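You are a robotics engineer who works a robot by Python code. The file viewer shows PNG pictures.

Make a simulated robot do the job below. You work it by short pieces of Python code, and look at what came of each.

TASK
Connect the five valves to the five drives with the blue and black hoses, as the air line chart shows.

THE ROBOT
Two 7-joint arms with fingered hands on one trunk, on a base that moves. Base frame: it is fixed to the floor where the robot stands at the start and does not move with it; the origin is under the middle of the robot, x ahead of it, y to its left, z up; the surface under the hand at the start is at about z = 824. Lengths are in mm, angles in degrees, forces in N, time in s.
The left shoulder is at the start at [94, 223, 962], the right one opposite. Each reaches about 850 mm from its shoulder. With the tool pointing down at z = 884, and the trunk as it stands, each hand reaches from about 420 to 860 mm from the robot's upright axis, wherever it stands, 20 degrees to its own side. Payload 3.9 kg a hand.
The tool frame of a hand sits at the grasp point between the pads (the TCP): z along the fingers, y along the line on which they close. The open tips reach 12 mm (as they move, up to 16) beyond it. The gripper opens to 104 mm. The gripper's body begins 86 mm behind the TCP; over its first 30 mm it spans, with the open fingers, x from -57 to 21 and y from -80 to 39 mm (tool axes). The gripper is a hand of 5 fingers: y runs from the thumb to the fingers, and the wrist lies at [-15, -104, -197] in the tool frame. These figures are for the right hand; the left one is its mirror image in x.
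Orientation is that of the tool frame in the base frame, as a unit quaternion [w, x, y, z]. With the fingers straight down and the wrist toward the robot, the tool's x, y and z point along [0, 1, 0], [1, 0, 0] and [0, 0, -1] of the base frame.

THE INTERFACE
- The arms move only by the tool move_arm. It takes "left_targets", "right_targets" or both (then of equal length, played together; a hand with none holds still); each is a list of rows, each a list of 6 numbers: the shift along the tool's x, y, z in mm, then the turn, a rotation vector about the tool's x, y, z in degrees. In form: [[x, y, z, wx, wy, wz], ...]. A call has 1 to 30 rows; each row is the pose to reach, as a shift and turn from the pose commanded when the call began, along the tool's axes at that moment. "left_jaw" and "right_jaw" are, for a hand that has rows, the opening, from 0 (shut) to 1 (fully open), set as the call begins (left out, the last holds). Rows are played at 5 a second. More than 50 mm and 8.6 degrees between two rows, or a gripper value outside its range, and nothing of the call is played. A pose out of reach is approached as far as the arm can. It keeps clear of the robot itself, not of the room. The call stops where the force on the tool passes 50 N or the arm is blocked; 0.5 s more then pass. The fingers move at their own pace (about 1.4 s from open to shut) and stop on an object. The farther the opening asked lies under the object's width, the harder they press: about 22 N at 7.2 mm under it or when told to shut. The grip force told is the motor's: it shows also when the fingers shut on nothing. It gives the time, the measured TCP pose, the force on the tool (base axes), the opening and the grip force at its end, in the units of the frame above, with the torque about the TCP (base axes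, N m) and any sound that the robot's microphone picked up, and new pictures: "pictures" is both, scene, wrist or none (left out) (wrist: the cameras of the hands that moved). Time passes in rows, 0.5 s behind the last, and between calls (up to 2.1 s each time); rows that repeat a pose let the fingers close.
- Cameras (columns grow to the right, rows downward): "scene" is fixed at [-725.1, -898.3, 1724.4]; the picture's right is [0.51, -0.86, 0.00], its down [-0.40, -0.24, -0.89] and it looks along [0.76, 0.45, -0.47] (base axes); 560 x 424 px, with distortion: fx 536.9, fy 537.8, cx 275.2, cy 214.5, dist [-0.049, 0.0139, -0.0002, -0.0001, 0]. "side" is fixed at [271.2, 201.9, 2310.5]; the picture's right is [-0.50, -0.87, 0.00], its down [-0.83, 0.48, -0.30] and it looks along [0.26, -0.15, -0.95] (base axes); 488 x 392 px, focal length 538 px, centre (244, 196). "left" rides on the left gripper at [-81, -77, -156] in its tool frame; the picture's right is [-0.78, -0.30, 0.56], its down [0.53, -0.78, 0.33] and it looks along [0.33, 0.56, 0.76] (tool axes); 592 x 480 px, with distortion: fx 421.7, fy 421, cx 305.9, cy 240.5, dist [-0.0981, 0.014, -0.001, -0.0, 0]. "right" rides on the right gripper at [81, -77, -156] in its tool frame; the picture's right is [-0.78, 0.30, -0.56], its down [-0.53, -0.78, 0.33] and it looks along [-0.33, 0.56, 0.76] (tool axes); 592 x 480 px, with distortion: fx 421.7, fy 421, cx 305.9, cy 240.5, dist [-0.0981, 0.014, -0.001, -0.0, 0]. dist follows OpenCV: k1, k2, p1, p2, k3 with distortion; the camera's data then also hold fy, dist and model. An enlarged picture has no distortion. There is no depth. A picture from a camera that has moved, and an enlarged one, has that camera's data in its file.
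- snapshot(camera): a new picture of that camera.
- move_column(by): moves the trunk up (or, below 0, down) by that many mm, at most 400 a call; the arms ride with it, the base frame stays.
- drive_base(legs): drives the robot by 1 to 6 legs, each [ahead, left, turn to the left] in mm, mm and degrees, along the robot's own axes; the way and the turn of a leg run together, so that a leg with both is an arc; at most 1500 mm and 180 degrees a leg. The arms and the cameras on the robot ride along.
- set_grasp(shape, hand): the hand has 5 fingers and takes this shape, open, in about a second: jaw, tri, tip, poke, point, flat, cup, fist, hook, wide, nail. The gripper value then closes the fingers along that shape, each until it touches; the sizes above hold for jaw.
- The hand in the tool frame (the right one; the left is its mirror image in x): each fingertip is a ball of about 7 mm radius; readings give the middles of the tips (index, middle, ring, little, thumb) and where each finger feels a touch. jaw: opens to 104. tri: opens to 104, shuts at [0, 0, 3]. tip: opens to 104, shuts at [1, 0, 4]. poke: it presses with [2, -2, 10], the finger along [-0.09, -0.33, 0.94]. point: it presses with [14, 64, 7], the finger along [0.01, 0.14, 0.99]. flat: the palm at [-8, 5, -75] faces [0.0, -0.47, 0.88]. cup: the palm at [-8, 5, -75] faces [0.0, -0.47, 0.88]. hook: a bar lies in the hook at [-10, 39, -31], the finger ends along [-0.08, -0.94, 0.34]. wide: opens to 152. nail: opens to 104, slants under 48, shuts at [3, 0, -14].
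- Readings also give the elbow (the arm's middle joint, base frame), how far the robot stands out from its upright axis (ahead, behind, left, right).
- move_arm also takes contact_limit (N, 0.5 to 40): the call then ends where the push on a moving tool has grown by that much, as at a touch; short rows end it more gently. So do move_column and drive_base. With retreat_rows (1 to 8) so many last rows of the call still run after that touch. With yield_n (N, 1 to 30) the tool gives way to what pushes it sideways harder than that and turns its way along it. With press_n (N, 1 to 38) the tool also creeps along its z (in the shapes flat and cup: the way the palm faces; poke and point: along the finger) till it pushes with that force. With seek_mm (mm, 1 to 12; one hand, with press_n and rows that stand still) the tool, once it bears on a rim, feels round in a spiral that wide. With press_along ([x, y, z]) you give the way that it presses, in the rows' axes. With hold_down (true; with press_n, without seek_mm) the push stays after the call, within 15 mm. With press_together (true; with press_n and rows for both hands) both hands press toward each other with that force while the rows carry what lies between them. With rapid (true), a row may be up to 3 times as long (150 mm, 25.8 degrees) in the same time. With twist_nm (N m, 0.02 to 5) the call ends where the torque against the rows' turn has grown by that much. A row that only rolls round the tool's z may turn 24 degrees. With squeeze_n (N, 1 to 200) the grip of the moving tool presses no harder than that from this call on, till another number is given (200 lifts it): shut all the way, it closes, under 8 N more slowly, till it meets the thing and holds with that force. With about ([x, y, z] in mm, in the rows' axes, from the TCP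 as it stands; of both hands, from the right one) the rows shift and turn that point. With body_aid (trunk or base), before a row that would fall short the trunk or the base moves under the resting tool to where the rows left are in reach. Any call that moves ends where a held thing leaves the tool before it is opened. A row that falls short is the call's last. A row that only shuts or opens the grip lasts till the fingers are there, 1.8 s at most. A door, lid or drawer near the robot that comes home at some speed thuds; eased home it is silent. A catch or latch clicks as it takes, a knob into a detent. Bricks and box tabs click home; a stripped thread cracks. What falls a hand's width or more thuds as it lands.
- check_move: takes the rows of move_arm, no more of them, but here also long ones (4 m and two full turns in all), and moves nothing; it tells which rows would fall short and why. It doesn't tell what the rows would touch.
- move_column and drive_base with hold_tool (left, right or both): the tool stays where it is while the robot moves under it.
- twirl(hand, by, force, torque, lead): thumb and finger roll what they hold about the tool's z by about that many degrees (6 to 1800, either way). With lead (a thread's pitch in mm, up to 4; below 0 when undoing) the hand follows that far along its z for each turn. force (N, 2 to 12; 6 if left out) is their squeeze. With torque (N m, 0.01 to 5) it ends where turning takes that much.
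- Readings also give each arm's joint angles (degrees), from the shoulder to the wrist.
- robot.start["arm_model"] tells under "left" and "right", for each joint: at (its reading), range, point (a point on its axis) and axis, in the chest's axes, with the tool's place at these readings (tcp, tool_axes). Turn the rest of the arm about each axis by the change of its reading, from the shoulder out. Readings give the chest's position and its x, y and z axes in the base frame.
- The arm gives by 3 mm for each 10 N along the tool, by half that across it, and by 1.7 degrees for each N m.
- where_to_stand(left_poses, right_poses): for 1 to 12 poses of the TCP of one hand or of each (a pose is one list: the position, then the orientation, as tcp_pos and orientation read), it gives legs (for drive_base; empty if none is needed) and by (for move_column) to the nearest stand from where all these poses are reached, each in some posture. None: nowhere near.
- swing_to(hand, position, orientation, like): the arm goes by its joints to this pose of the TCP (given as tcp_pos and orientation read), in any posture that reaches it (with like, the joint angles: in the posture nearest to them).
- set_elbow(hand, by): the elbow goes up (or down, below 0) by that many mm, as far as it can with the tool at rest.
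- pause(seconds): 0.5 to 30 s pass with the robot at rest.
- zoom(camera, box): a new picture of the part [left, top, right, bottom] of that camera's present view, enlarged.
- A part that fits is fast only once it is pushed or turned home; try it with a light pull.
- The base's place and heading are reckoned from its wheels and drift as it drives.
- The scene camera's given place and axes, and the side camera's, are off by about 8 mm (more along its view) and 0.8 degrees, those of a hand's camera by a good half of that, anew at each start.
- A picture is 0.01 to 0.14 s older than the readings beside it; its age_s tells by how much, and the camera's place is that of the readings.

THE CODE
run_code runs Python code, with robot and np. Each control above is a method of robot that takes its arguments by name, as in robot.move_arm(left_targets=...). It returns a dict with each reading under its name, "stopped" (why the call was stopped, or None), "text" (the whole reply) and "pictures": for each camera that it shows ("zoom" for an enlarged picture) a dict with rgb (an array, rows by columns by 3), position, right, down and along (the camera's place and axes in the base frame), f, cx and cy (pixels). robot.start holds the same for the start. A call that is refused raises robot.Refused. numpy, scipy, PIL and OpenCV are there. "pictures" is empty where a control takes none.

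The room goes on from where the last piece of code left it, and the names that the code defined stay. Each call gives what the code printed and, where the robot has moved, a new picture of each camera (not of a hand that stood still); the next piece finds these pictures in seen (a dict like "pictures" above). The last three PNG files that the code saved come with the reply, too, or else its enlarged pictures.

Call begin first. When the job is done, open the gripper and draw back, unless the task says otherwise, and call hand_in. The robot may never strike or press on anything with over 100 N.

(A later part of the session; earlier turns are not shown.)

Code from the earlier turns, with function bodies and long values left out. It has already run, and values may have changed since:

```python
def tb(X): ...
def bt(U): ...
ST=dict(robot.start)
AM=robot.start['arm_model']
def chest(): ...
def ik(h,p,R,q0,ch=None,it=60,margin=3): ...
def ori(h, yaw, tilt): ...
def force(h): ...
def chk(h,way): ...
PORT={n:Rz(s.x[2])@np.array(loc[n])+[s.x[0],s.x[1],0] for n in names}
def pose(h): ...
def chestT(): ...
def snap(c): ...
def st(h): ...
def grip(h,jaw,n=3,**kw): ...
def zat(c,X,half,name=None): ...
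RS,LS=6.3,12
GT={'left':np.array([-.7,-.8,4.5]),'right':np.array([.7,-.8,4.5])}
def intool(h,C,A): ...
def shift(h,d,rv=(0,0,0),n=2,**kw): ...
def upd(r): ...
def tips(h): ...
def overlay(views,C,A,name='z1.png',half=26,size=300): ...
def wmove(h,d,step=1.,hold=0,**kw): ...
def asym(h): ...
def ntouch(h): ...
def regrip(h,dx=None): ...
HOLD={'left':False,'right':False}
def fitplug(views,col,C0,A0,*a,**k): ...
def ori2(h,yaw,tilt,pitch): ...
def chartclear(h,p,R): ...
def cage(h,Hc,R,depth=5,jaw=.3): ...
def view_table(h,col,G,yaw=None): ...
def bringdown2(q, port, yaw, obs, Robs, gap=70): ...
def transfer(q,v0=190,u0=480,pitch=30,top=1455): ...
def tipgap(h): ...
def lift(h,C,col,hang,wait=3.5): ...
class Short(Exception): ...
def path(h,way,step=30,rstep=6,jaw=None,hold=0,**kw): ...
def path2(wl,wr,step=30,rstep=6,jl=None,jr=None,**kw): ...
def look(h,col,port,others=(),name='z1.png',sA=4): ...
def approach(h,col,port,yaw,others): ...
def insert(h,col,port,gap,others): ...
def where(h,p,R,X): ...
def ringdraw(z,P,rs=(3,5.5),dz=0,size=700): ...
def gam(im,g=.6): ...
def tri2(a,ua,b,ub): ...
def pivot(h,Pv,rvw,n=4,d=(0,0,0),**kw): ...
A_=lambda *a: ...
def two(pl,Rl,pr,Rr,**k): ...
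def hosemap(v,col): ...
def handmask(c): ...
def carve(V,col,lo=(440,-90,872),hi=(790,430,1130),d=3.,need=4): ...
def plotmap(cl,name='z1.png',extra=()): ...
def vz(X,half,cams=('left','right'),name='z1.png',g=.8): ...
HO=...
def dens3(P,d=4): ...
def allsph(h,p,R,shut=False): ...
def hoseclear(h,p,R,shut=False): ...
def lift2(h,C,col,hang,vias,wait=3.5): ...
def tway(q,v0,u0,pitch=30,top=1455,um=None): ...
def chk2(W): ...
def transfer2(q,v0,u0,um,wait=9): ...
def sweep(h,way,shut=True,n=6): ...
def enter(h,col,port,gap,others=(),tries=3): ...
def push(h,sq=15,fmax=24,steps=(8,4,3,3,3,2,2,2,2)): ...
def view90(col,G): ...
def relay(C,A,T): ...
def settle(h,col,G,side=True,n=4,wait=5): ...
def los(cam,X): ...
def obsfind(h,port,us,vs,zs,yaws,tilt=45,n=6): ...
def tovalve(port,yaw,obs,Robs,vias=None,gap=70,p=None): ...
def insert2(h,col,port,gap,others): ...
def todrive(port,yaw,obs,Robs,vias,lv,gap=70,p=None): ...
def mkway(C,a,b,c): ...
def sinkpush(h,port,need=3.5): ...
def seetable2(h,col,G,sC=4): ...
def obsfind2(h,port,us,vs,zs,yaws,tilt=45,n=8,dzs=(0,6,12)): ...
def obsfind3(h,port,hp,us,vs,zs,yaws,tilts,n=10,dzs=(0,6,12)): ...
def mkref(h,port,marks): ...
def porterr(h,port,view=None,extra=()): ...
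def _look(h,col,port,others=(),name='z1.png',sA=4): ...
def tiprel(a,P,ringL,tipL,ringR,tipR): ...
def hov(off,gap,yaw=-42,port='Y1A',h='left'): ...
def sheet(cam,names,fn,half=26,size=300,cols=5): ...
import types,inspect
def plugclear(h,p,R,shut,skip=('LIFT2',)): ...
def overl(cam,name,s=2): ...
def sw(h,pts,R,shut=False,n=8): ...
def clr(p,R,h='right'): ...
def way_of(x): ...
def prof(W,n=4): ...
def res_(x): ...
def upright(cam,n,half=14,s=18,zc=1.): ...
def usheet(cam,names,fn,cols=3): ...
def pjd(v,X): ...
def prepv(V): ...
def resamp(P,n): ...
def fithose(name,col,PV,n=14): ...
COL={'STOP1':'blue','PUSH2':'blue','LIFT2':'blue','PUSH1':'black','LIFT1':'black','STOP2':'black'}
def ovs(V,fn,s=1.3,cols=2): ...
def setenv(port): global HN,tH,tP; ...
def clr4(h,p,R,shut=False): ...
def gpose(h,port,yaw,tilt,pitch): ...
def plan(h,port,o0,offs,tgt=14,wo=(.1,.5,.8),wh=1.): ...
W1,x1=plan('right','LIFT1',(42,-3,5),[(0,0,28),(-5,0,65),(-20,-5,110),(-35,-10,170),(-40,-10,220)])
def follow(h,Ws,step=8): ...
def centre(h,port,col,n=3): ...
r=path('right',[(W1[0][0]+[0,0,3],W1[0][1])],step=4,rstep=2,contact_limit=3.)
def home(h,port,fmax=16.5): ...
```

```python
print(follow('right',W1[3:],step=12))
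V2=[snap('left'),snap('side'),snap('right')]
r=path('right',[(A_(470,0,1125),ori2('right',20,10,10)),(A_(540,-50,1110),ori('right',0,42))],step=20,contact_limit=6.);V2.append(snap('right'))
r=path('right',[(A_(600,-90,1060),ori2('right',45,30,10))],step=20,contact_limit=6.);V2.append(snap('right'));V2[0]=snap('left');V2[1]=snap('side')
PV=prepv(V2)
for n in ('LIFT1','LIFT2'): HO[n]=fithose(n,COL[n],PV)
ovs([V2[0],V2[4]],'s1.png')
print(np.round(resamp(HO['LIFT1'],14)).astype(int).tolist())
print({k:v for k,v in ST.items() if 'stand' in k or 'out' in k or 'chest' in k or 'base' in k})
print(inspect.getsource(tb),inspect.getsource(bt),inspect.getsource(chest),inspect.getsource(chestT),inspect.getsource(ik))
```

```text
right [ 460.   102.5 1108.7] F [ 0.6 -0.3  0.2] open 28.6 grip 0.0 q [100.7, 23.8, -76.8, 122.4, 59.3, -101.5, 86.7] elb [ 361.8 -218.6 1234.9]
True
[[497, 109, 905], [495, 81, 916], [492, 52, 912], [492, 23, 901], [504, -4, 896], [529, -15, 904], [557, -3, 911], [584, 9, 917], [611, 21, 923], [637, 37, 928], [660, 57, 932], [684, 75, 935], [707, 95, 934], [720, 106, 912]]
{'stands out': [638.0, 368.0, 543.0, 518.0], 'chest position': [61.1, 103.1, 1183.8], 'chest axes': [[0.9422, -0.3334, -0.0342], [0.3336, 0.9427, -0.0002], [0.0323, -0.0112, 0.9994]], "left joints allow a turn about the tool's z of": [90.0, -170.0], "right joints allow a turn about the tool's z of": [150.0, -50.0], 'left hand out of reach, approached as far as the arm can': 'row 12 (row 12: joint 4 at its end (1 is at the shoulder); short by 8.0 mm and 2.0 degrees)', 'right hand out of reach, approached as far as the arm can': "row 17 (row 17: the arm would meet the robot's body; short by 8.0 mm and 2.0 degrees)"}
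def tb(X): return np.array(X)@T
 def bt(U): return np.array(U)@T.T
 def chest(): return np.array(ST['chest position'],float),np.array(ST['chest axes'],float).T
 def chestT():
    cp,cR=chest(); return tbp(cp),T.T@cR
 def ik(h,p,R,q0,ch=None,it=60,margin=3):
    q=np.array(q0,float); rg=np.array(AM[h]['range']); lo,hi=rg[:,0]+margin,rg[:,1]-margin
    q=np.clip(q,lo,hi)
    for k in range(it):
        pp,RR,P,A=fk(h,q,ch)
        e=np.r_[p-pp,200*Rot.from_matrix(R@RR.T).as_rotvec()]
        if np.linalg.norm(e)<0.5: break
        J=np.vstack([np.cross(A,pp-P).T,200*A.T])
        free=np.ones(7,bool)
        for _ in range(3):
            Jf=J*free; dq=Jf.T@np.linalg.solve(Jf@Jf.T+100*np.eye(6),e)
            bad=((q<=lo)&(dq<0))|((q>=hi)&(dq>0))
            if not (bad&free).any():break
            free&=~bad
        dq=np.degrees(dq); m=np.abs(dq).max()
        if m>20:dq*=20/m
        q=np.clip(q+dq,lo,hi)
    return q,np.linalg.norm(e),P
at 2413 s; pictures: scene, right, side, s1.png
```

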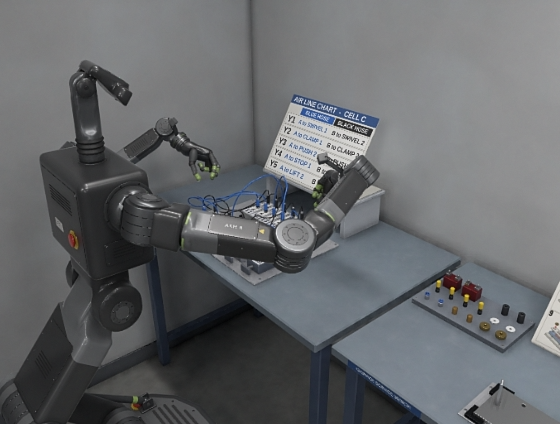

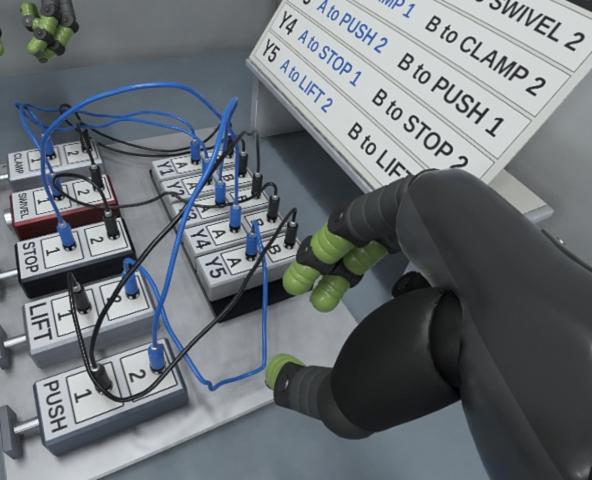

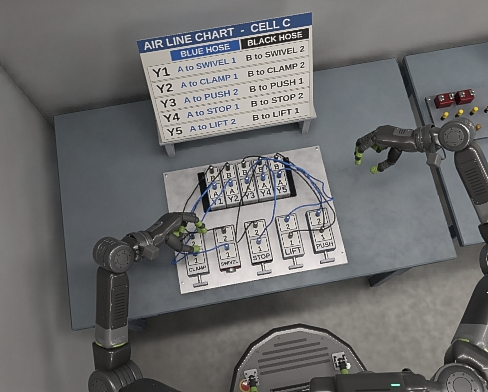

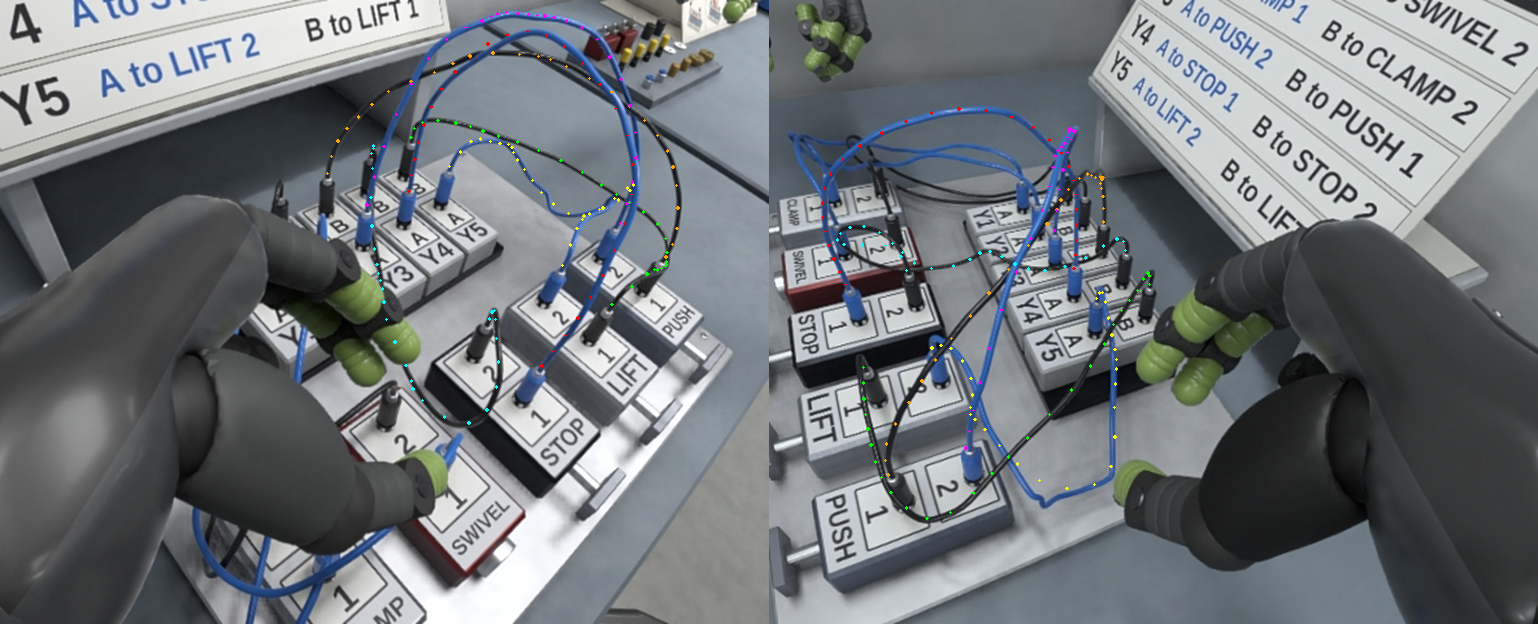

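```python
offs=[(0,0,28),(0,-12,58),(-5,-45,90),(-15,-100,120),(-30,-160,140)]
WY={}
WY['Y5B']=plan('right','Y5B',(90,-3,10),offs,wo=(.2,.5,.6))
WY['Y5A']=plan('right','Y5A',(105,0,18),offs,tgt=10,wo=(.2,.5,.6))
WY['Y4B']=plan('right','Y4B',(90,0,20),offs,tgt=6,wo=(.2,.5,.8),wh=.5)
WY['Y4A']=plan('right','Y4A',(80,10,20),offs,tgt=6,wo=(.1,.5,.8),wh=.5)
```

```text
Y5B right [93.7  0.3  9.8]
[[1, 0, 28, 0, 0, 0], [19, -4, 60, 0, 0, 1], [14, -39, 94, 0, 0, 1], [4, -96, 126, 0, 0, 1], [-12, -157, 147, 0, 0, 1]]
 hose [11, 13, 12, 10, 9, 9, 11, 14, 20, 27, 27, 30, 36, 43, 51, 51, 61, 70, 78, 86, 86, 92, 98, 106, 115]
 plug 11 chart 21
   [721. 106. 897.] {'PUSH1': (13, 0), 'LIFT1': (15, 10), 'STOP2': (12, 14)}
   [722. 106. 925.] {'PUSH1': (13, 17), 'LIFT1': (9, 12), 'STOP2': (19, 10)}
   [740. 102. 957.] {}
   [735.  67. 991.] {}
   [ 724.   10. 1023.] {}
   [ 709.  -51. 1044.] {}
Y5A right [109.8  -0.   27.5]
[[3, -3, 27, 1, 1, 3], [-6, -14, 59, 0, 0, 9], [-4, -48, 89, 0, -1, 1], [-15, -100, 120, 0, 0, 0], [-30, -160, 140, 0, 0, 0]]
 hose [10, 11, 9, 6, 2, 2, 1, 1, -2, 0, 0, 5, 10, 15, 19, 19, 24, 30, 35, 43, 43, 52, 62, 73, 86]
 plug 11 chart 21
   [673. 105. 897.] {'STOP1': (16, 11), 'PUSH1': (18, 0), 'LIFT2': (10, 13), 'LIFT1': (14, 23)}
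   [676. 101. 924.] {'STOP1': (20, 11), 'PUSH1': (14, 17), 'LIFT2': (9, 10), 'LIFT1': (2, 15)}
   [667.  90. 956.] {'PUSH1': (6, 4), 'LIFT2': (0, 12), 'LIFT1': (0, 12), 'PUSH2': (24, 17)}
   [670.  57. 986.] {'PUSH1': (19, 13), 'PUSH2': (22, 4)}
   [ 658.    5. 1017.] {}
   [ 643.  -55. 1037.] {}
Y4B right [102.7   6.6   3.9]
[[2, 0, 29, -1, 1, 1], [18, -12, 58, -2, 2, 2], [13, -45, 91, -2, 2, 2], [3, -101, 121, -2, 2, 2], [-12, -162, 142, -2, 2, 2]]
 hose [-10, -6, -10, -9, -4, -4, 1, 5, 9, 15, 15, 17, 20, 25, 30, 30, 36, 43, 49, 58, 58, 66, 72, 80, 85]
 plug 4 chart 20
   [721. 153. 897.] {'PUSH1': (-10, 17), 'LIFT1': (5, 15), 'STOP2': (2, 10), 'PUSH2': (23, 0)}
   [723. 153. 925.] {'PUSH1': (-4, 4), 'LIFT1': (16, 15), 'STOP2': (2, 10)}
   [739. 141. 955.] {'PUSH1': (15, 13)}
   [734. 107. 988.] {}
   [ 724.   52. 1018.] {}
   [ 709.   -9. 1039.] {}
Y4A right [63.6 20.1 -8.9]
[[0, -1, 28, 1, 1, 0], [9, -9, 59, 3, -2, -3], [18, -62, 83, 2, -2, -4], [8, -115, 110, 2, -2, -4], [-7, -174, 129, 2, -2, -3]]
 hose [-11, -11, -8, -3, -3, -3, -5, -4, -1, 0, 0, -1, 2, 10, 20, 20, 27, 34, 41, 48, 48, 56, 62, 69, 74]
 plug 7 chart 21
   [675. 152. 896.] {'STOP1': (6, 8), 'PUSH1': (-10, 17), 'LIFT2': (5, 16), 'LIFT1': (20, 9), 'STOP2': (-5, 14), 'PUSH2': (4, 8)}
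   [675. 151. 925.] {'STOP1': (9, 12), 'PUSH1': (-2, 4), 'LIFT2': (20, 15), 'STOP2': (4, 11), 'PUSH2': (8, 13)}
   [684. 143. 955.] {'STOP1': (5, 10), 'PUSH1': (0, 13), 'STOP2': (16, 11), 'PUSH2': (13, 13)}
   [693.  90. 979.] {'PUSH1': (20, 13)}
   [ 683.   37. 1006.] {}
   [ 668.  -22. 1025.] {}
at 2413 s; pictures: none, as the robot has not moved
```

```python
alt=[plan('right','Y5A',o,offs,tgt=6,wo=(.05,.5,1.2),wh=.5) for o in ((60,20,0),(100,10,10),(10,25,0))]
cp,cR=chestT();print(cp)
q0=np.array(ST['right_joint angles']);rg=np.array(AM['right']['range']);print(rg.tolist())
for du,dv in ((0,0),(100,0),(130,0),(160,0),(130,-60)):
    out=[]
    for k,(Wk,xk) in WY.items():
        q=q0;e_=0;m=99
        for p_,R_ in Wk[::-1]:
            q,e,Pj=ik('right',p_,R_,q,(cp+[du,dv,0],cR));e_=max(e_,e)
        out.append((k,round(e_),int(q[3]),np.round(Pj[3]).astype(int).tolist()))
    print(du,dv,out)
```

```text
Y5A right [45.5  8.4  1.6]
[[-1, 0, 28, 0, 1, 0], [-12, -11, 58, -1, 2, 0], [-17, -43, 90, -1, 2, 0], [-27, -98, 120, -1, 2, 0], [-42, -158, 140, -1, 2, 0]]
 hose [2, 2, 0, 1, 3, 3, 2, 4, 5, 6, 6, 8, 13, 17, 23, 23, 29, 35, 42, 48, 48, 54, 61, 71, 82]
 plug 8 chart 48
   [674. 105. 897.] {'STOP1': (16, 13), 'PUSH1': (5, 0), 'LIFT2': (4, 16), 'LIFT1': (2, 2), 'STOP2': (19, 4), 'PUSH2': (13, 21)}
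   [673. 105. 925.] {'STOP1': (16, 13), 'PUSH1': (4, 20), 'LIFT2': (3, 12), 'LIFT1': (11, 14), 'PUSH2': (13, 20)}
   [662.  95. 955.] {'STOP1': (19, 4), 'PUSH1': (6, 4), 'LIFT2': (13, 11), 'LIFT1': (16, 11), 'PUSH2': (6, 19)}
   [657.  62. 987.] {'PUSH1': (23, 4), 'PUSH2': (24, 16)}
   [ 647.    7. 1017.] {}
   [ 632.  -53. 1037.] {}
Y5A right [86.7 24.5  4.9]
[[2, -2, 28, 0, 1, 0], [8, -6, 59, -4, 4, 2], [3, -40, 93, -4, 4, 2], [-8, -96, 124, -4, 4, 2], [-23, -157, 145, -4, 4, 2]]
 hose [4, 1, -4, -7, -4, -4, 0, 0, 2, 5, 5, 10, 15, 19, 22, 22, 30, 37, 43, 51, 51, 56, 64, 73, 85]
 plug 8 chart 26
   [675. 106. 896.] {'STOP1': (4, 4), 'PUSH1': (6, 0), 'LIFT2': (11, 15), 'LIFT1': (4, 16), 'STOP2': (9, 2)}
   [676. 104. 924.] {'STOP1': (7, 4), 'PUSH1': (2, 17), 'LIFT2': (4, 12), 'LIFT1': (-4, 15)}
   [683. 100. 956.] {'STOP1': (17, 13), 'PUSH1': (5, 4), 'LIFT2': (11, 12), 'LIFT1': (8, 12)}
   [677.  66. 989.] {'PUSH1': (22, 13)}
   [ 667.   10. 1020.] {}
   [ 652.  -51. 1041.] {}
Y5A right [ 7.4 24.3  3.3]
[[0, 0, 28, 1, 1, 0], [-5, -5, 59, 6, 5, -1], [-10, -39, 93, 6, 5, -1], [-20, -95, 123, 6, 5, -1], [-35, -156, 144, 6, 5, -1]]
 hose [-5, 0, -1, -8, -5, -5, 0, 2, 4, 6, 6, 6, 8, 9, 14, 14, 22, 30, 40, 47, 47, 57, 68, 81, 95]
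 plug 7 chart 62
   [673. 103. 896.] {'STOP1': (17, 8), 'PUSH1': (10, 21), 'LIFT2': (14, 10), 'LIFT1': (-6, 4), 'PUSH2': (3, 21)}
   [674. 103. 925.] {'PUSH1': (4, 20), 'LIFT2': (7, 12), 'LIFT1': (-5, 14), 'PUSH2': (7, 21)}
   [668.  98. 956.] {'PUSH1': (6, 9), 'LIFT2': (14, 11), 'LIFT1': (9, 11), 'PUSH2': (7, 19)}
   [663.  64. 989.] {'PUSH1': (21, 15), 'PUSH2': (14, 16)}
   [ 653.    8. 1020.] {}
   [ 638.  -52. 1040.] {}
[  23.1  118.4 1183.8]
[[-66.0, 170.0], [-23.0, 147.0], [-147.0, 147.0], [2.0, 144.0], [-164.0, 164.0], [-115.0, 115.0], [-172.0, 172.0]]
0 0 [('Y5B', 68, 5, [381, -114, 1114]), ('Y5A', 68, 5, [373, -129, 1087]), ('Y4B', 104, 5, [383, -85, 1124]), ('Y4A', 44, 25, [375, -24, 1134])]
100 0 [('Y5B', 0, 43, [468, -152, 1080]), ('Y5A', 0, 35, [460, -147, 1057]), ('Y4B', 50, 19, [471, -7, 1139]), ('Y4A', 0, 52, [475, -137, 1093])]
130 0 [('Y5B', 0, 57, [486, -185, 1065]), ('Y5A', 0, 52, [472, -184, 1034]), ('Y4B', 0, 29, [508, -79, 1105]), ('Y4A', 0, 64, [498, -164, 1086])]
160 0 [('Y5B', 0, 69, [503, -211, 1055]), ('Y5A', 0, 64, [485, -211, 1020]), ('Y4B', 0, 48, [533, -124, 1084]), ('Y4A', 0, 74, [522, -185, 1081])]
130 -60 [('Y5B', 0, 53, [496, -201, 1069]), ('Y5A', 0, 48, [482, -204, 1037]), ('Y4B', 72, 10, [493, -47, 1136]), ('Y4A', 0, 56, [506, -172, 1092])]
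at 2413 s; pictures: none, as the robot has not moved
```

```python
WY['Y5A']=alt[0]
r=path('right',[(A_(490,-110,1070),ori2('right',45,25,10))],step=20,contact_limit=6.);st('right')
r=path('left',[(A_(450,400,1080),ori('left',-20,45))],step=20,contact_limit=6.);st('left')
r=upd(robot.drive_base(legs=[[150,0,0]]));print(r['stopped']);print([l for l in r['text'].split('\n') if l.startswith(('heard','base','stands','stopped'))])
st('left');st('right');print(chestT()[0])
upd(robot.pause(seconds=1));vl=snap('left');vr=snap('right');ovs([vl,vr],'s1.png')
```

```text
right [ 490.7 -109.7 1068.8] F [-0.2 -0.4 -0.2] open 28.6 grip 0.2 q [68.2, 65.8, -52.1, 99.4, 116.8, -66.8, -11.0] elb [ 202.3 -394.8 1136.5]
left [ 452.6  401.6 1080. ] F [-0.1  1.   0. ] open 30.3 grip 0.0 q [29.8, 60.4, -0.6, 104.2, 106.5, -81.7, 20.1] elb [ 152.4  625.6 1050. ]
None
['stands out: [525.0, 368.0, 580.0, 589.0]']
left [ 601.   401.1 1079.7] F [-0.2  0.5  0.1] open 30.3 grip 0.1 q [29.9, 60.3, -0.7, 104.1, 106.5, -81.7, 20.1] elb [ 301.9  623.6 1050. ]
right [ 639.8 -109.2 1068.2] F [-0.5 -0.6  0.3] open 28.6 grip 0.1 q [68.2, 65.8, -52.1, 99.4, 116.9, -66.8, -11.0] elb [ 350.9 -396.1 1132.5]
[ 169.8  118.5 1184.3]
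at 2426 s; pictures: scene, right, left, side, s1.png
```

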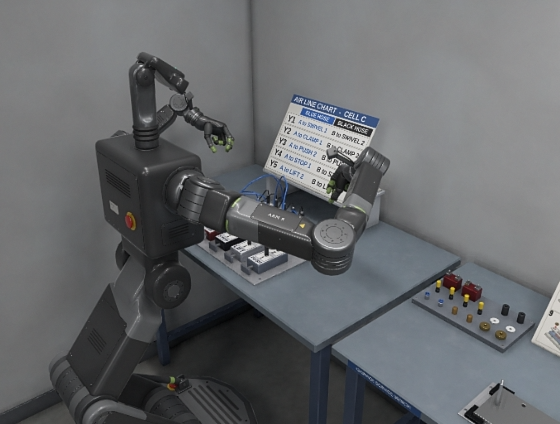

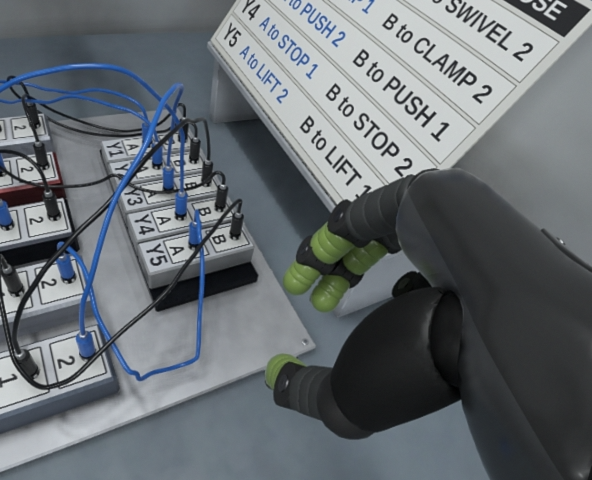

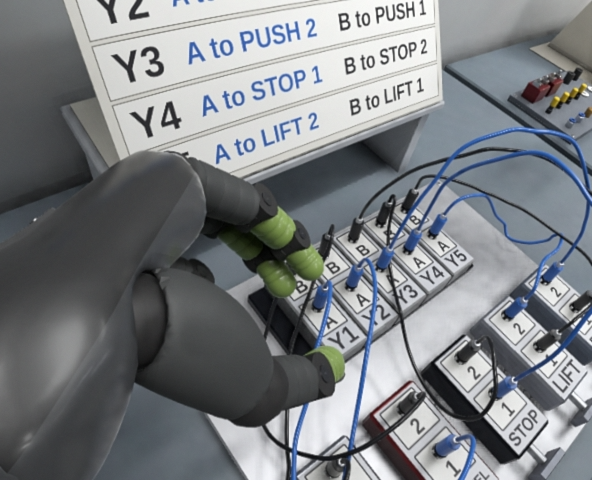

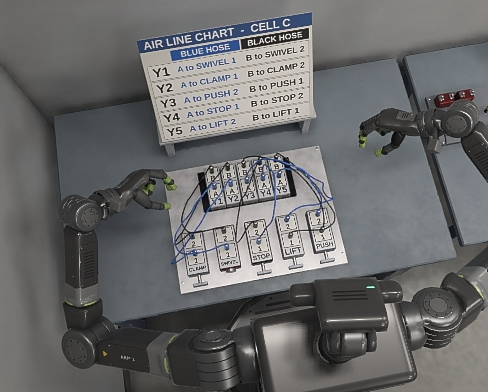

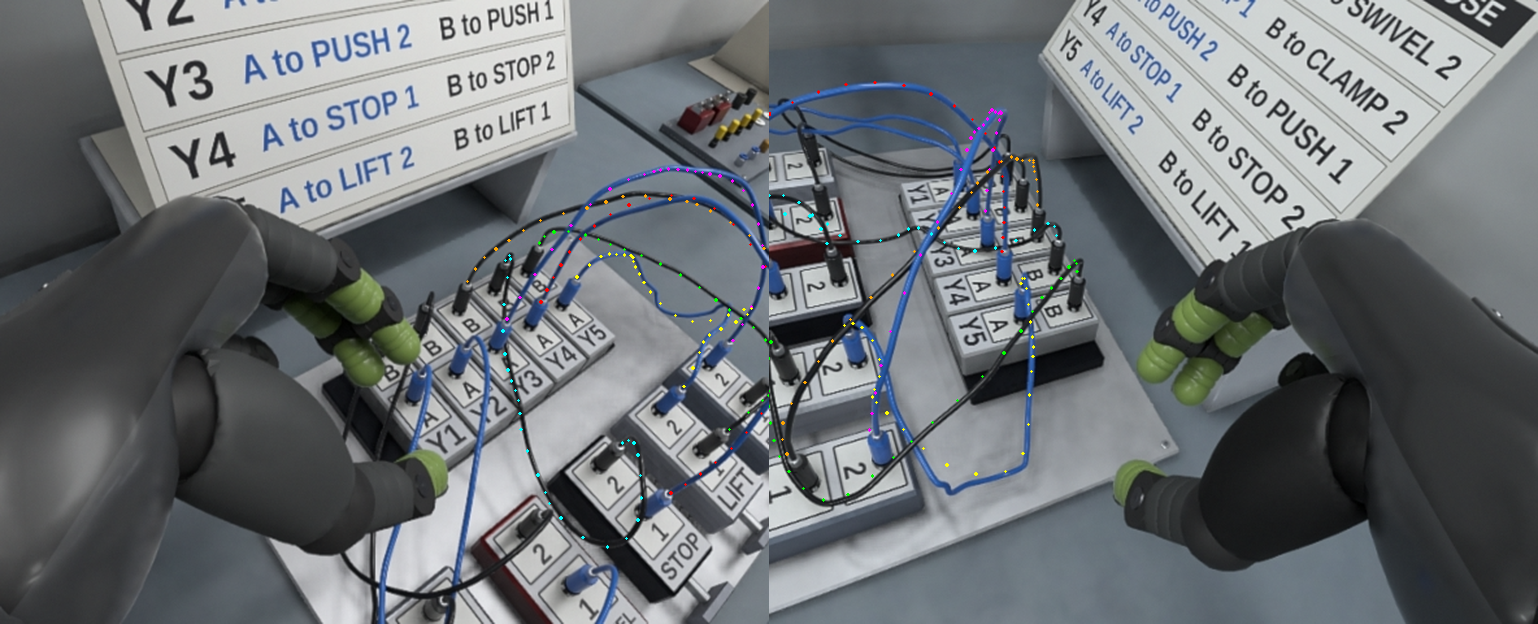

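```python
Wk=WY['Y5B'][0]
print(chk('right',Wk[::-1])[:200])
r=path('right',[Wk[-1]],step=15,contact_limit=4.);print(r['stopped']);st('right')
print(follow('right',Wk[-2:0:-1]))
print(chartclear('right',*pose('right')))
vz(PORT['Y5B']+[0,0,30],60,name='z2.png',g=.7)
```

```text
every row is in reach
right fingertips at the last pose, as now bent (base frame): [[711.0, -120.0, 896.0], [728.0, -124.0, 896.0], [734.0, -165.0, 950.0], [744.0, -170.0, 956.0], [708.0, -162.0, 890.
None
right [ 710.6  -50.3 1042.5] F [-0.2 -0.4  0.4] open 28.6 grip 0.0 q [75.9, 38.4, -53.6, 71.5, 112.2, -89.1, -60.4] elb [ 468.4 -295.3 1122.6]
right [721.9 106.1 927. ] F [-0.   0.3 -0.3] open 28.6 grip 0.0 q [68.7, 21.1, -61.5, 67.3, 101.8, -71.6, -58.7] elb [ 498.  -206.1 1066.8]
True
35.962845501274884
at 2441 s; pictures: scene, right, side, z2.png
```

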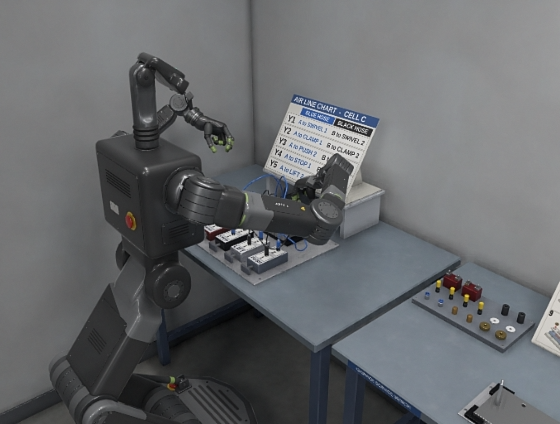

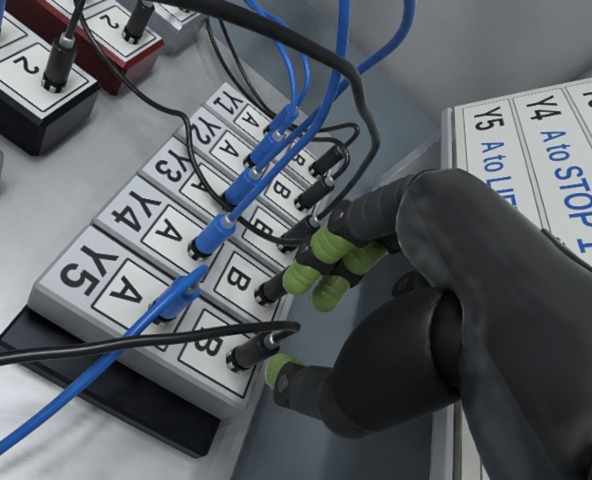

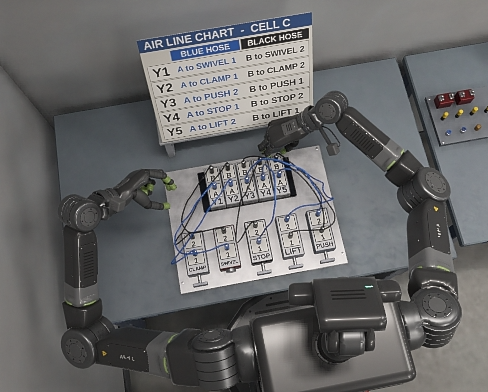

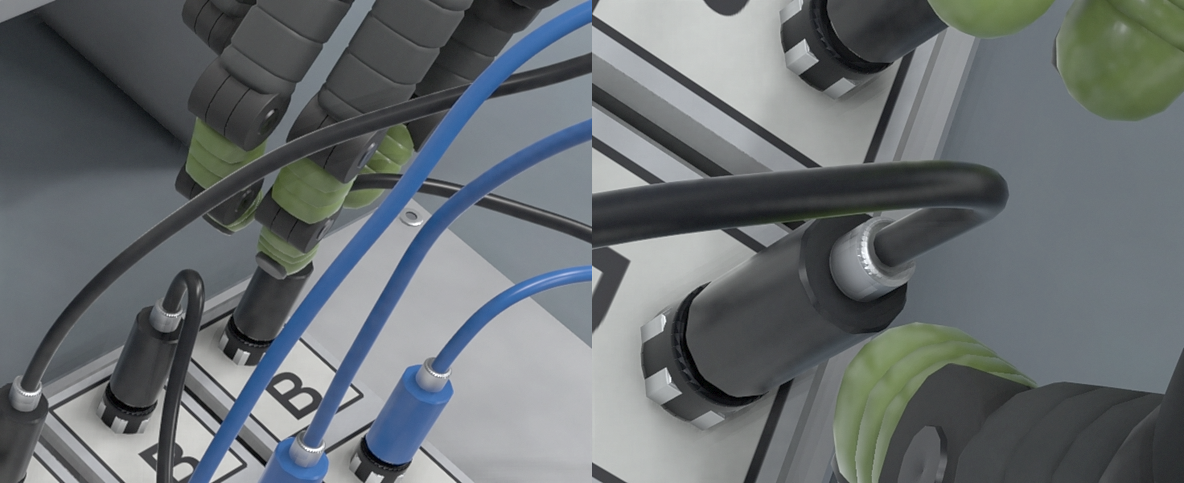

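```python
def centre(h,port,col,n=3,up=1.):
    C=PORT[port]+[0,0,LS+1.5];A=np.array([0,0,-1.])
    for i in range(n):
        z=zat(h,C,70);Cm,Am,s=fitplug([z],col,C,A,2.5,1,n=500);d=Cm-z['position'];Cm=z['position']+d*(.7*C[2]+.3*Cm[2]-z['position'][2])/d[2]
        ct,at=intool(h,Cm,Am);e=ct-A_(0,-1,4.5+up)
        print(' fit',np.round(Cm,1),round(s,2),'in tool',ct)
        overlay([z],Cm,Am)
        if s<.2 or np.linalg.norm(e)>9: print(' doubtful');return False
        if abs(e[0])<.8 and abs(e[1])<1.2 and abs(e[2])<1.8: return True
        if i<n-1: shift(h,e,contact_limit=3.)
    return abs(e[0])<2 and abs(e[1])<2
def takeplug(h,Wk,port,col):
    r=path(h,[(Wk[0][0]+[0,0,2],Wk[0][1])],step=4,rstep=2,contact_limit=3.);print(r['stopped']);st(h)
    if r['stopped'] or not centre(h,port,col): return False
    grip(h,0,n=6,squeeze_n=7);HOLD[h]=True;tips(h);st(h);print('asym',asym(h),ntouch(h));return True
takeplug('right',Wk,'Y5B','black')
vz(PORT['Y5B']+[0,0,12],30,name='z2.png',g=.7)
```

```text
None
right [719.7 108.1 897.4] F [ 0.1  1.1 -0.6] open 28.6 grip 0.1 q [66.9, 20.4, -63.3, 65.1, 102.0, -69.7, -61.4] elb [ 496.9 -202.5 1061. ]
 fit [716.9 102.6 891.5] 0.22 in tool [ 3.1 -6.3  5. ]
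 fit [719.3 103.3 892.2] 0.4 in tool [-1.9  1.3  4.4]
 fit [719.1 104.1 893. ] 0.4 in tool [-0.7 -1.8  6.7]
right open 5.7 grip 5.1 [[9.3, 6.1, 3.7], [-8.5, 9.3, 4.5], [0.0, -12.7, 2.6]] [[3.1, 2.8, 3.2], [-4.7, 4.9, 4.3], None, None, [0.0, -6.1, 2.6]]
right [718.4 104.7 899.5] F [0.2 0.1 0.3] open 5.7 grip 5.1 q [66.7, 21.2, -63.1, 66.3, 101.9, -69.8, -61.0] elb [ 498.1 -206.5 1061.1]
asym -3.200000000000001 3
at 2446 s; pictures: scene, right, side, z1.png, z2.png
```

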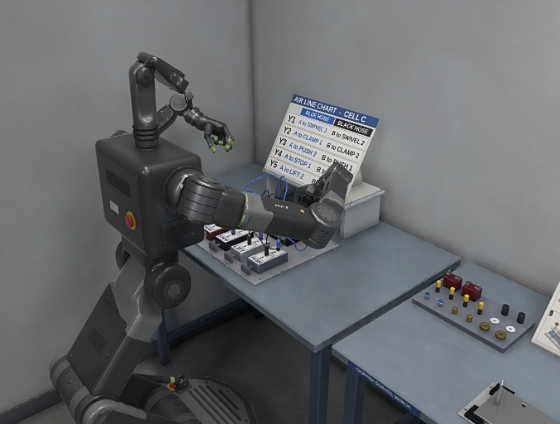

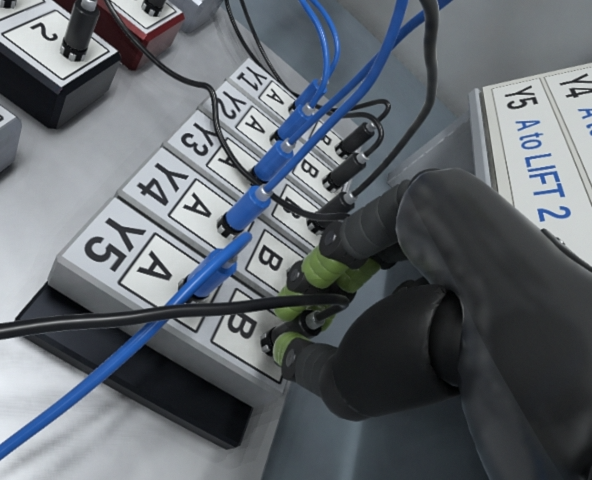

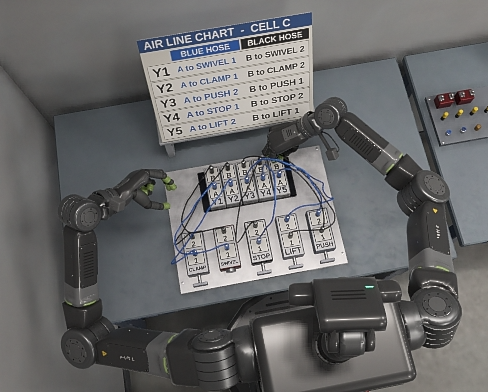

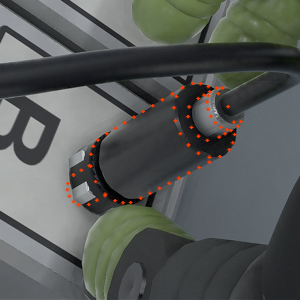

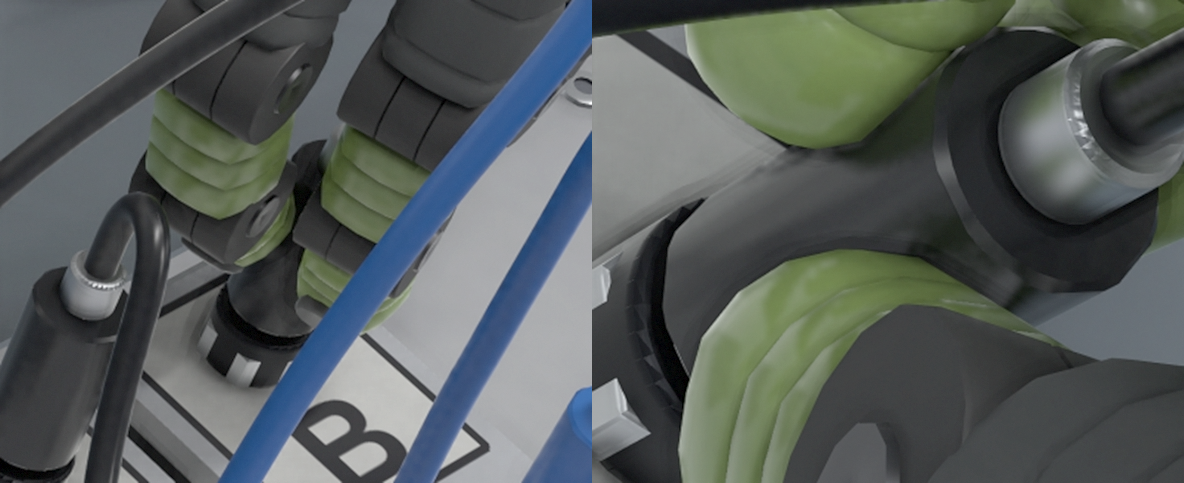

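```python
home('right','Y5B')
vz(PORT['Y5B']+[0,0,8],26,name='z1.png',g=.6)
DR=A_(-1.5,-2,0)
def sh(W): return [(p+DR,R) for p,R in W]
print(follow('right',sh(Wk[1:3]),step=5))
vz(PORT['Y5B']+[0,20,30],70,name='z2.png',g=.7)
```

```text
push 4 went 1.7 F [-1.4 -1.2  3.8] grip 14.8 4.2 [] 
   push 7 went 2.1 F [-0.7 -0.4  8. ] grip 14.7 4.2 [] 
   push 9 went 2.6 F [-0.8 -1.   9.3] grip 14.5 4.7 [] 
   push 11 went 4.2 F [-0.2 -3.1 11.5] grip 15.1 5.0 [] 
   push 13 went 4.5 F [ 0.5 -3.7 14.1] grip 14.8 5.3 [] 
   push 15 went 4.9 F [-1.7 -3.  14.9] grip 14.6 5.7 [] 
   push 17 went 5.4 F [ 0.2 -3.  17.7] grip 14.8 5.5 [] 
right open 5.5 grip 14.8 [[8.9, 3.1, 3.6], [-8.8, 9.1, 2.7], [1.7, -7.9, 1.2]] [[6.0, 3.5, 3.9], [-4.2, 7.1, 5.9], None, None, [0.9, -3.2, 2.5]]
right [719.  103.6 894.6] F [ 0.9 -1.1  7.9] open 5.2 grip 14.9 q [66.0, 21.1, -62.6, 65.5, 101.7, -69.6, -62.1] elb [ 493.7 -205.7 1055.4]
right [720.1 100.8 895.3] F [ 0.5 -0.1  0.3] open 28.3 grip 0.0 q [66.0, 21.1, -62.5, 65.7, 101.6, -69.8, -61.9] elb [ 492.8 -208.9 1056.3]
right [738.2  99.2 955.2] F [0.8 0.2 0.6] open 28.3 grip 0.1 q [72.1, 19.4, -60.0, 62.0, 103.2, -75.5, -59.9] elb [ 506.3 -195.2 1085.1]
True
at 2461 s; pictures: scene, right, side, z1.png, z2.png
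```

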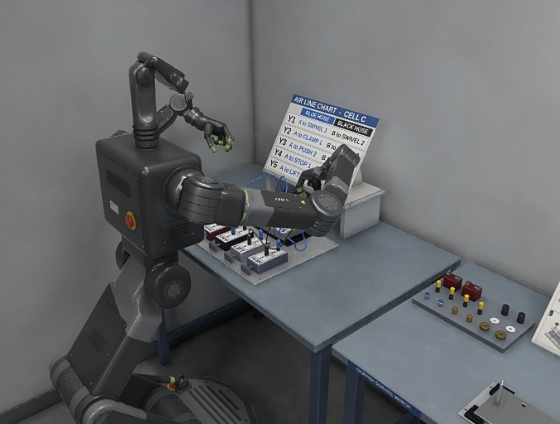

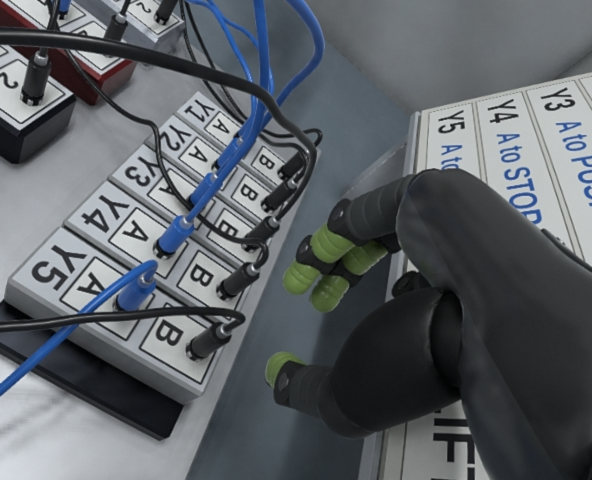

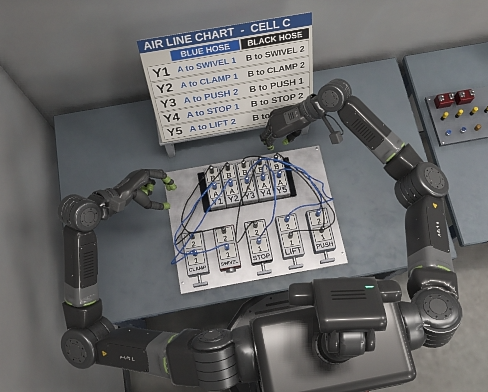

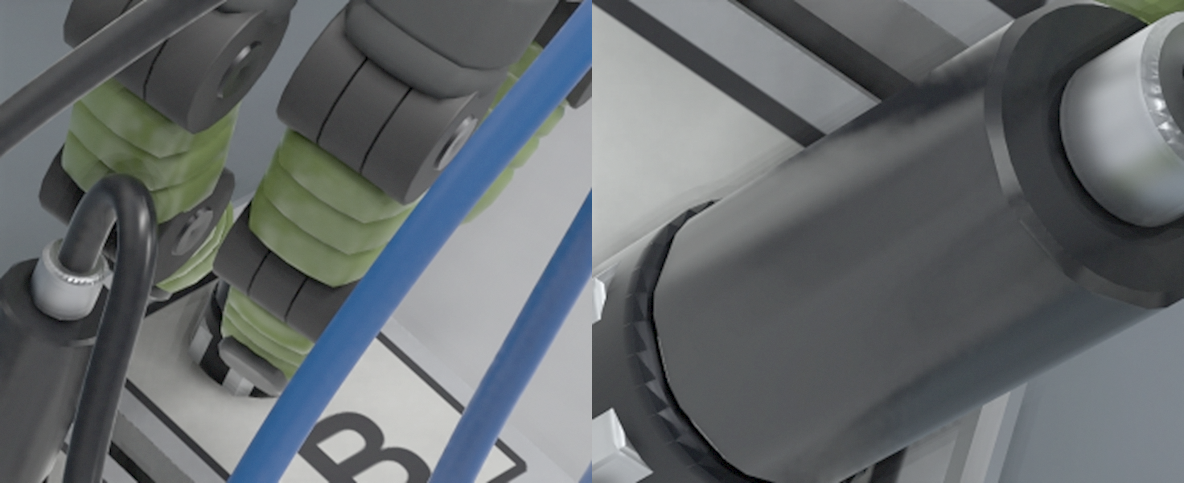

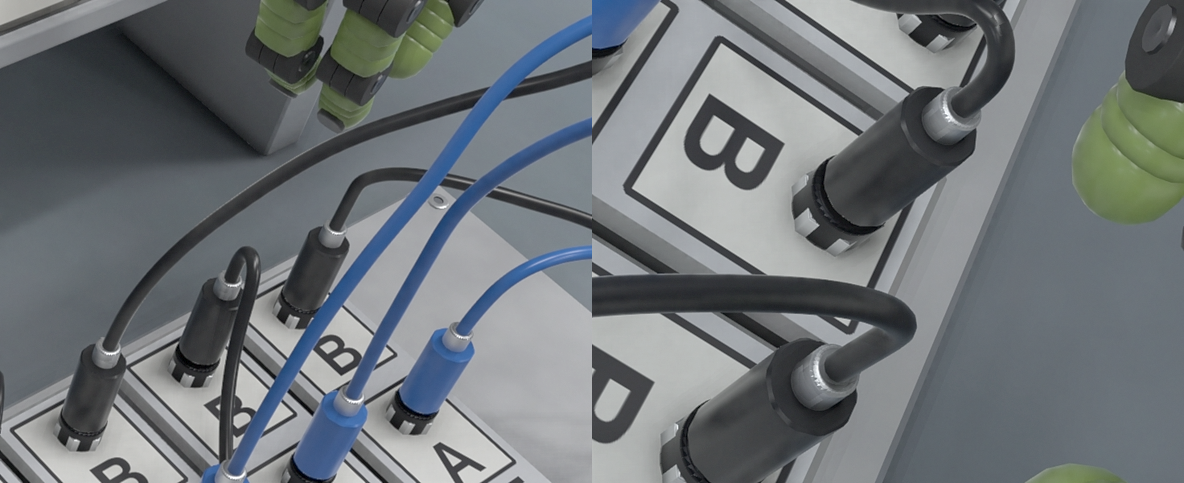

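```python
Wk=sh(WY['Y4B'][0])
print(chk('right',Wk[2::-1])[:200]);print(sweep('right',Wk[2:0:-1],False),[round(chartclear('right',*w)) for w in Wk[:3]])
print(follow('right',[Wk[2]],step=6))
vz(PORT['Y4B']+[0,0,60],100,name='z1.png',g=.7)
print(follow('right',[Wk[1]],step=5))
vz(PORT['Y4B']+[0,0,40],70,name='z2.png',g=.7)
```

```text
every row is in reach
right fingertips at the last pose, as now bent (base frame): [[722.0, -79.0, 896.0], [739.0, -80.0, 894.0], [758.0, -114.0, 950.0], [769.0, -117.0, 954.0], [726.0, -120.0, 893.0]
{'LIFT1': (14, 15), 'PUSH1': (-5, 4), 'STOP2': (0, 10)} [23, 29, 29]
right [738.2 139.5 954.1] F [ 0.  -0.3  0.4] open 28.3 grip 0.1 q [79.0, 4.0, -62.5, 37.5, 104.2, -87.6, -67.4] elb [ 529.6 -105.4 1121. ]
True
right [722.2 150.5 927.4] F [-0.7 -0.8 -0.1] open 28.3 grip 0.1 q [74.9, 5.6, -63.3, 45.0, 102.0, -84.0, -65.9] elb [ 521.7 -117.3 1097.4]
True
at 2465 s; pictures: scene, right, side, z1.png, z2.png
```

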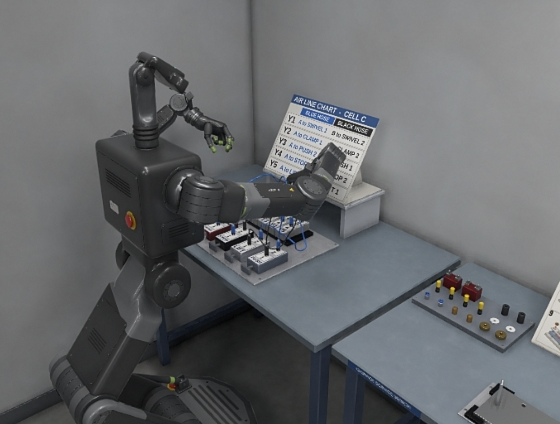

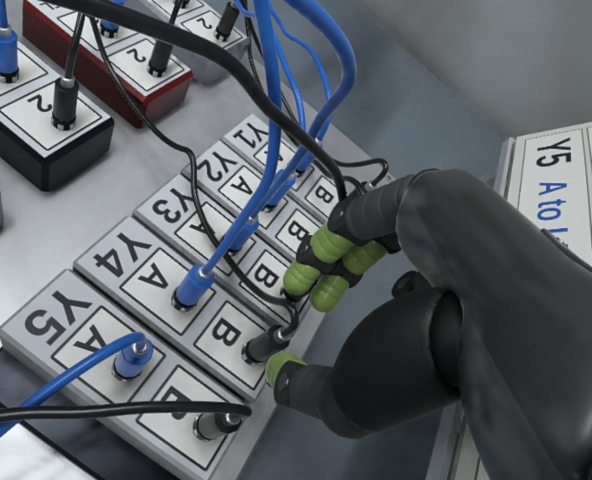

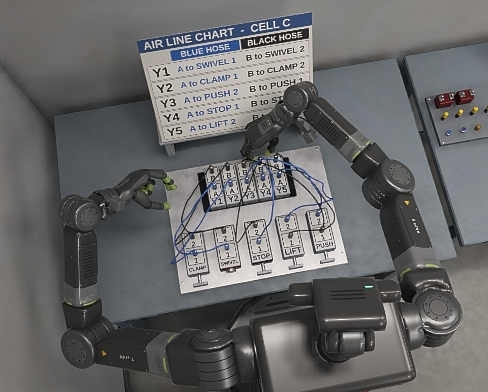

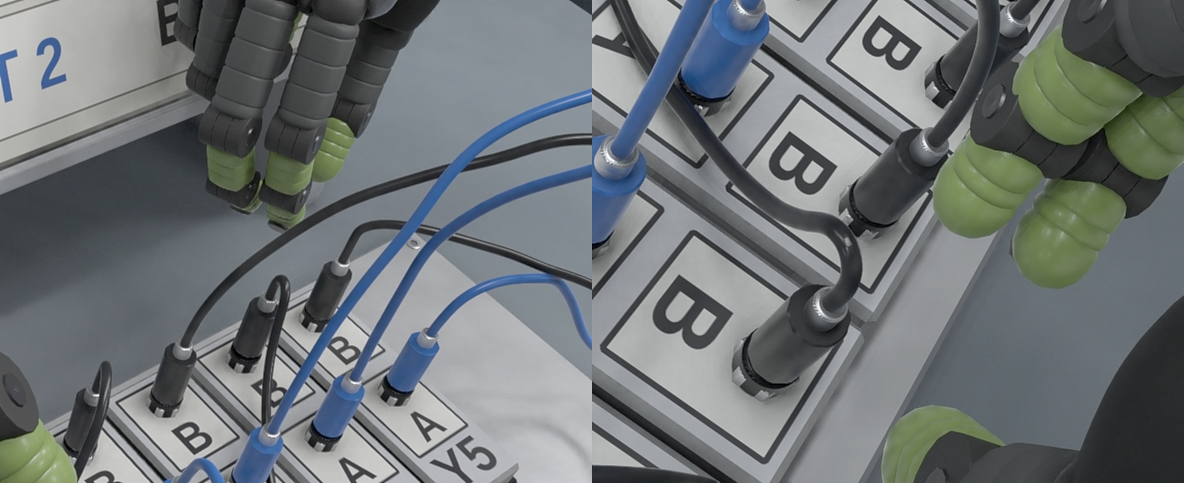

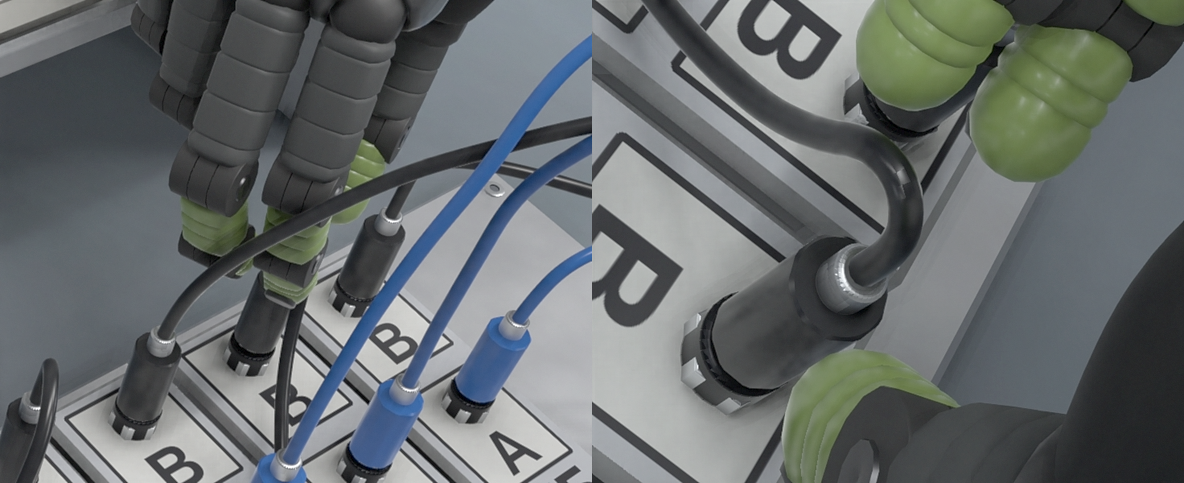

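```python
takeplug('right',Wk,'Y4B','black')
vz(PORT['Y4B']+[0,0,22],50,name='z2.png',g=.7)
```

```text
None
right [719.2 151.1 897.6] F [ 0.2 -0.9  2.8] open 26.5 grip 0.0 q [73.4, 5.6, -66.1, 45.0, 101.9, -81.4, -67.7] elb [ 523.4 -117.1 1089.8]
 fit [720.5 150.1 891.8] 0.44 in tool [-1.7 -1.6  5.5]
 fit [720.  150.5 892.8] 0.43 in tool [ 0.2 -0.6  4.7]
right open 1.6 grip 4.9 [[8.7, 8.0, 3.5], [-9.0, 7.2, 4.4], [0.5, -11.9, 3.2]] [[5.7, 2.5, 4.6], [-5.3, 4.1, 8.0], None, None, [0.5, -6.2, 3.0]]
right [720.5 151.3 898.4] F [-0.4 -0.9  1.6] open 1.6 grip 4.9 q [73.5, 5.1, -66.1, 43.9, 101.8, -81.5, -68.4] elb [ 524.4 -113.6 1085.7]
asym 0.7999999999999998 3
at 2471 s; pictures: scene, right, side, z1.png, z2.png
```

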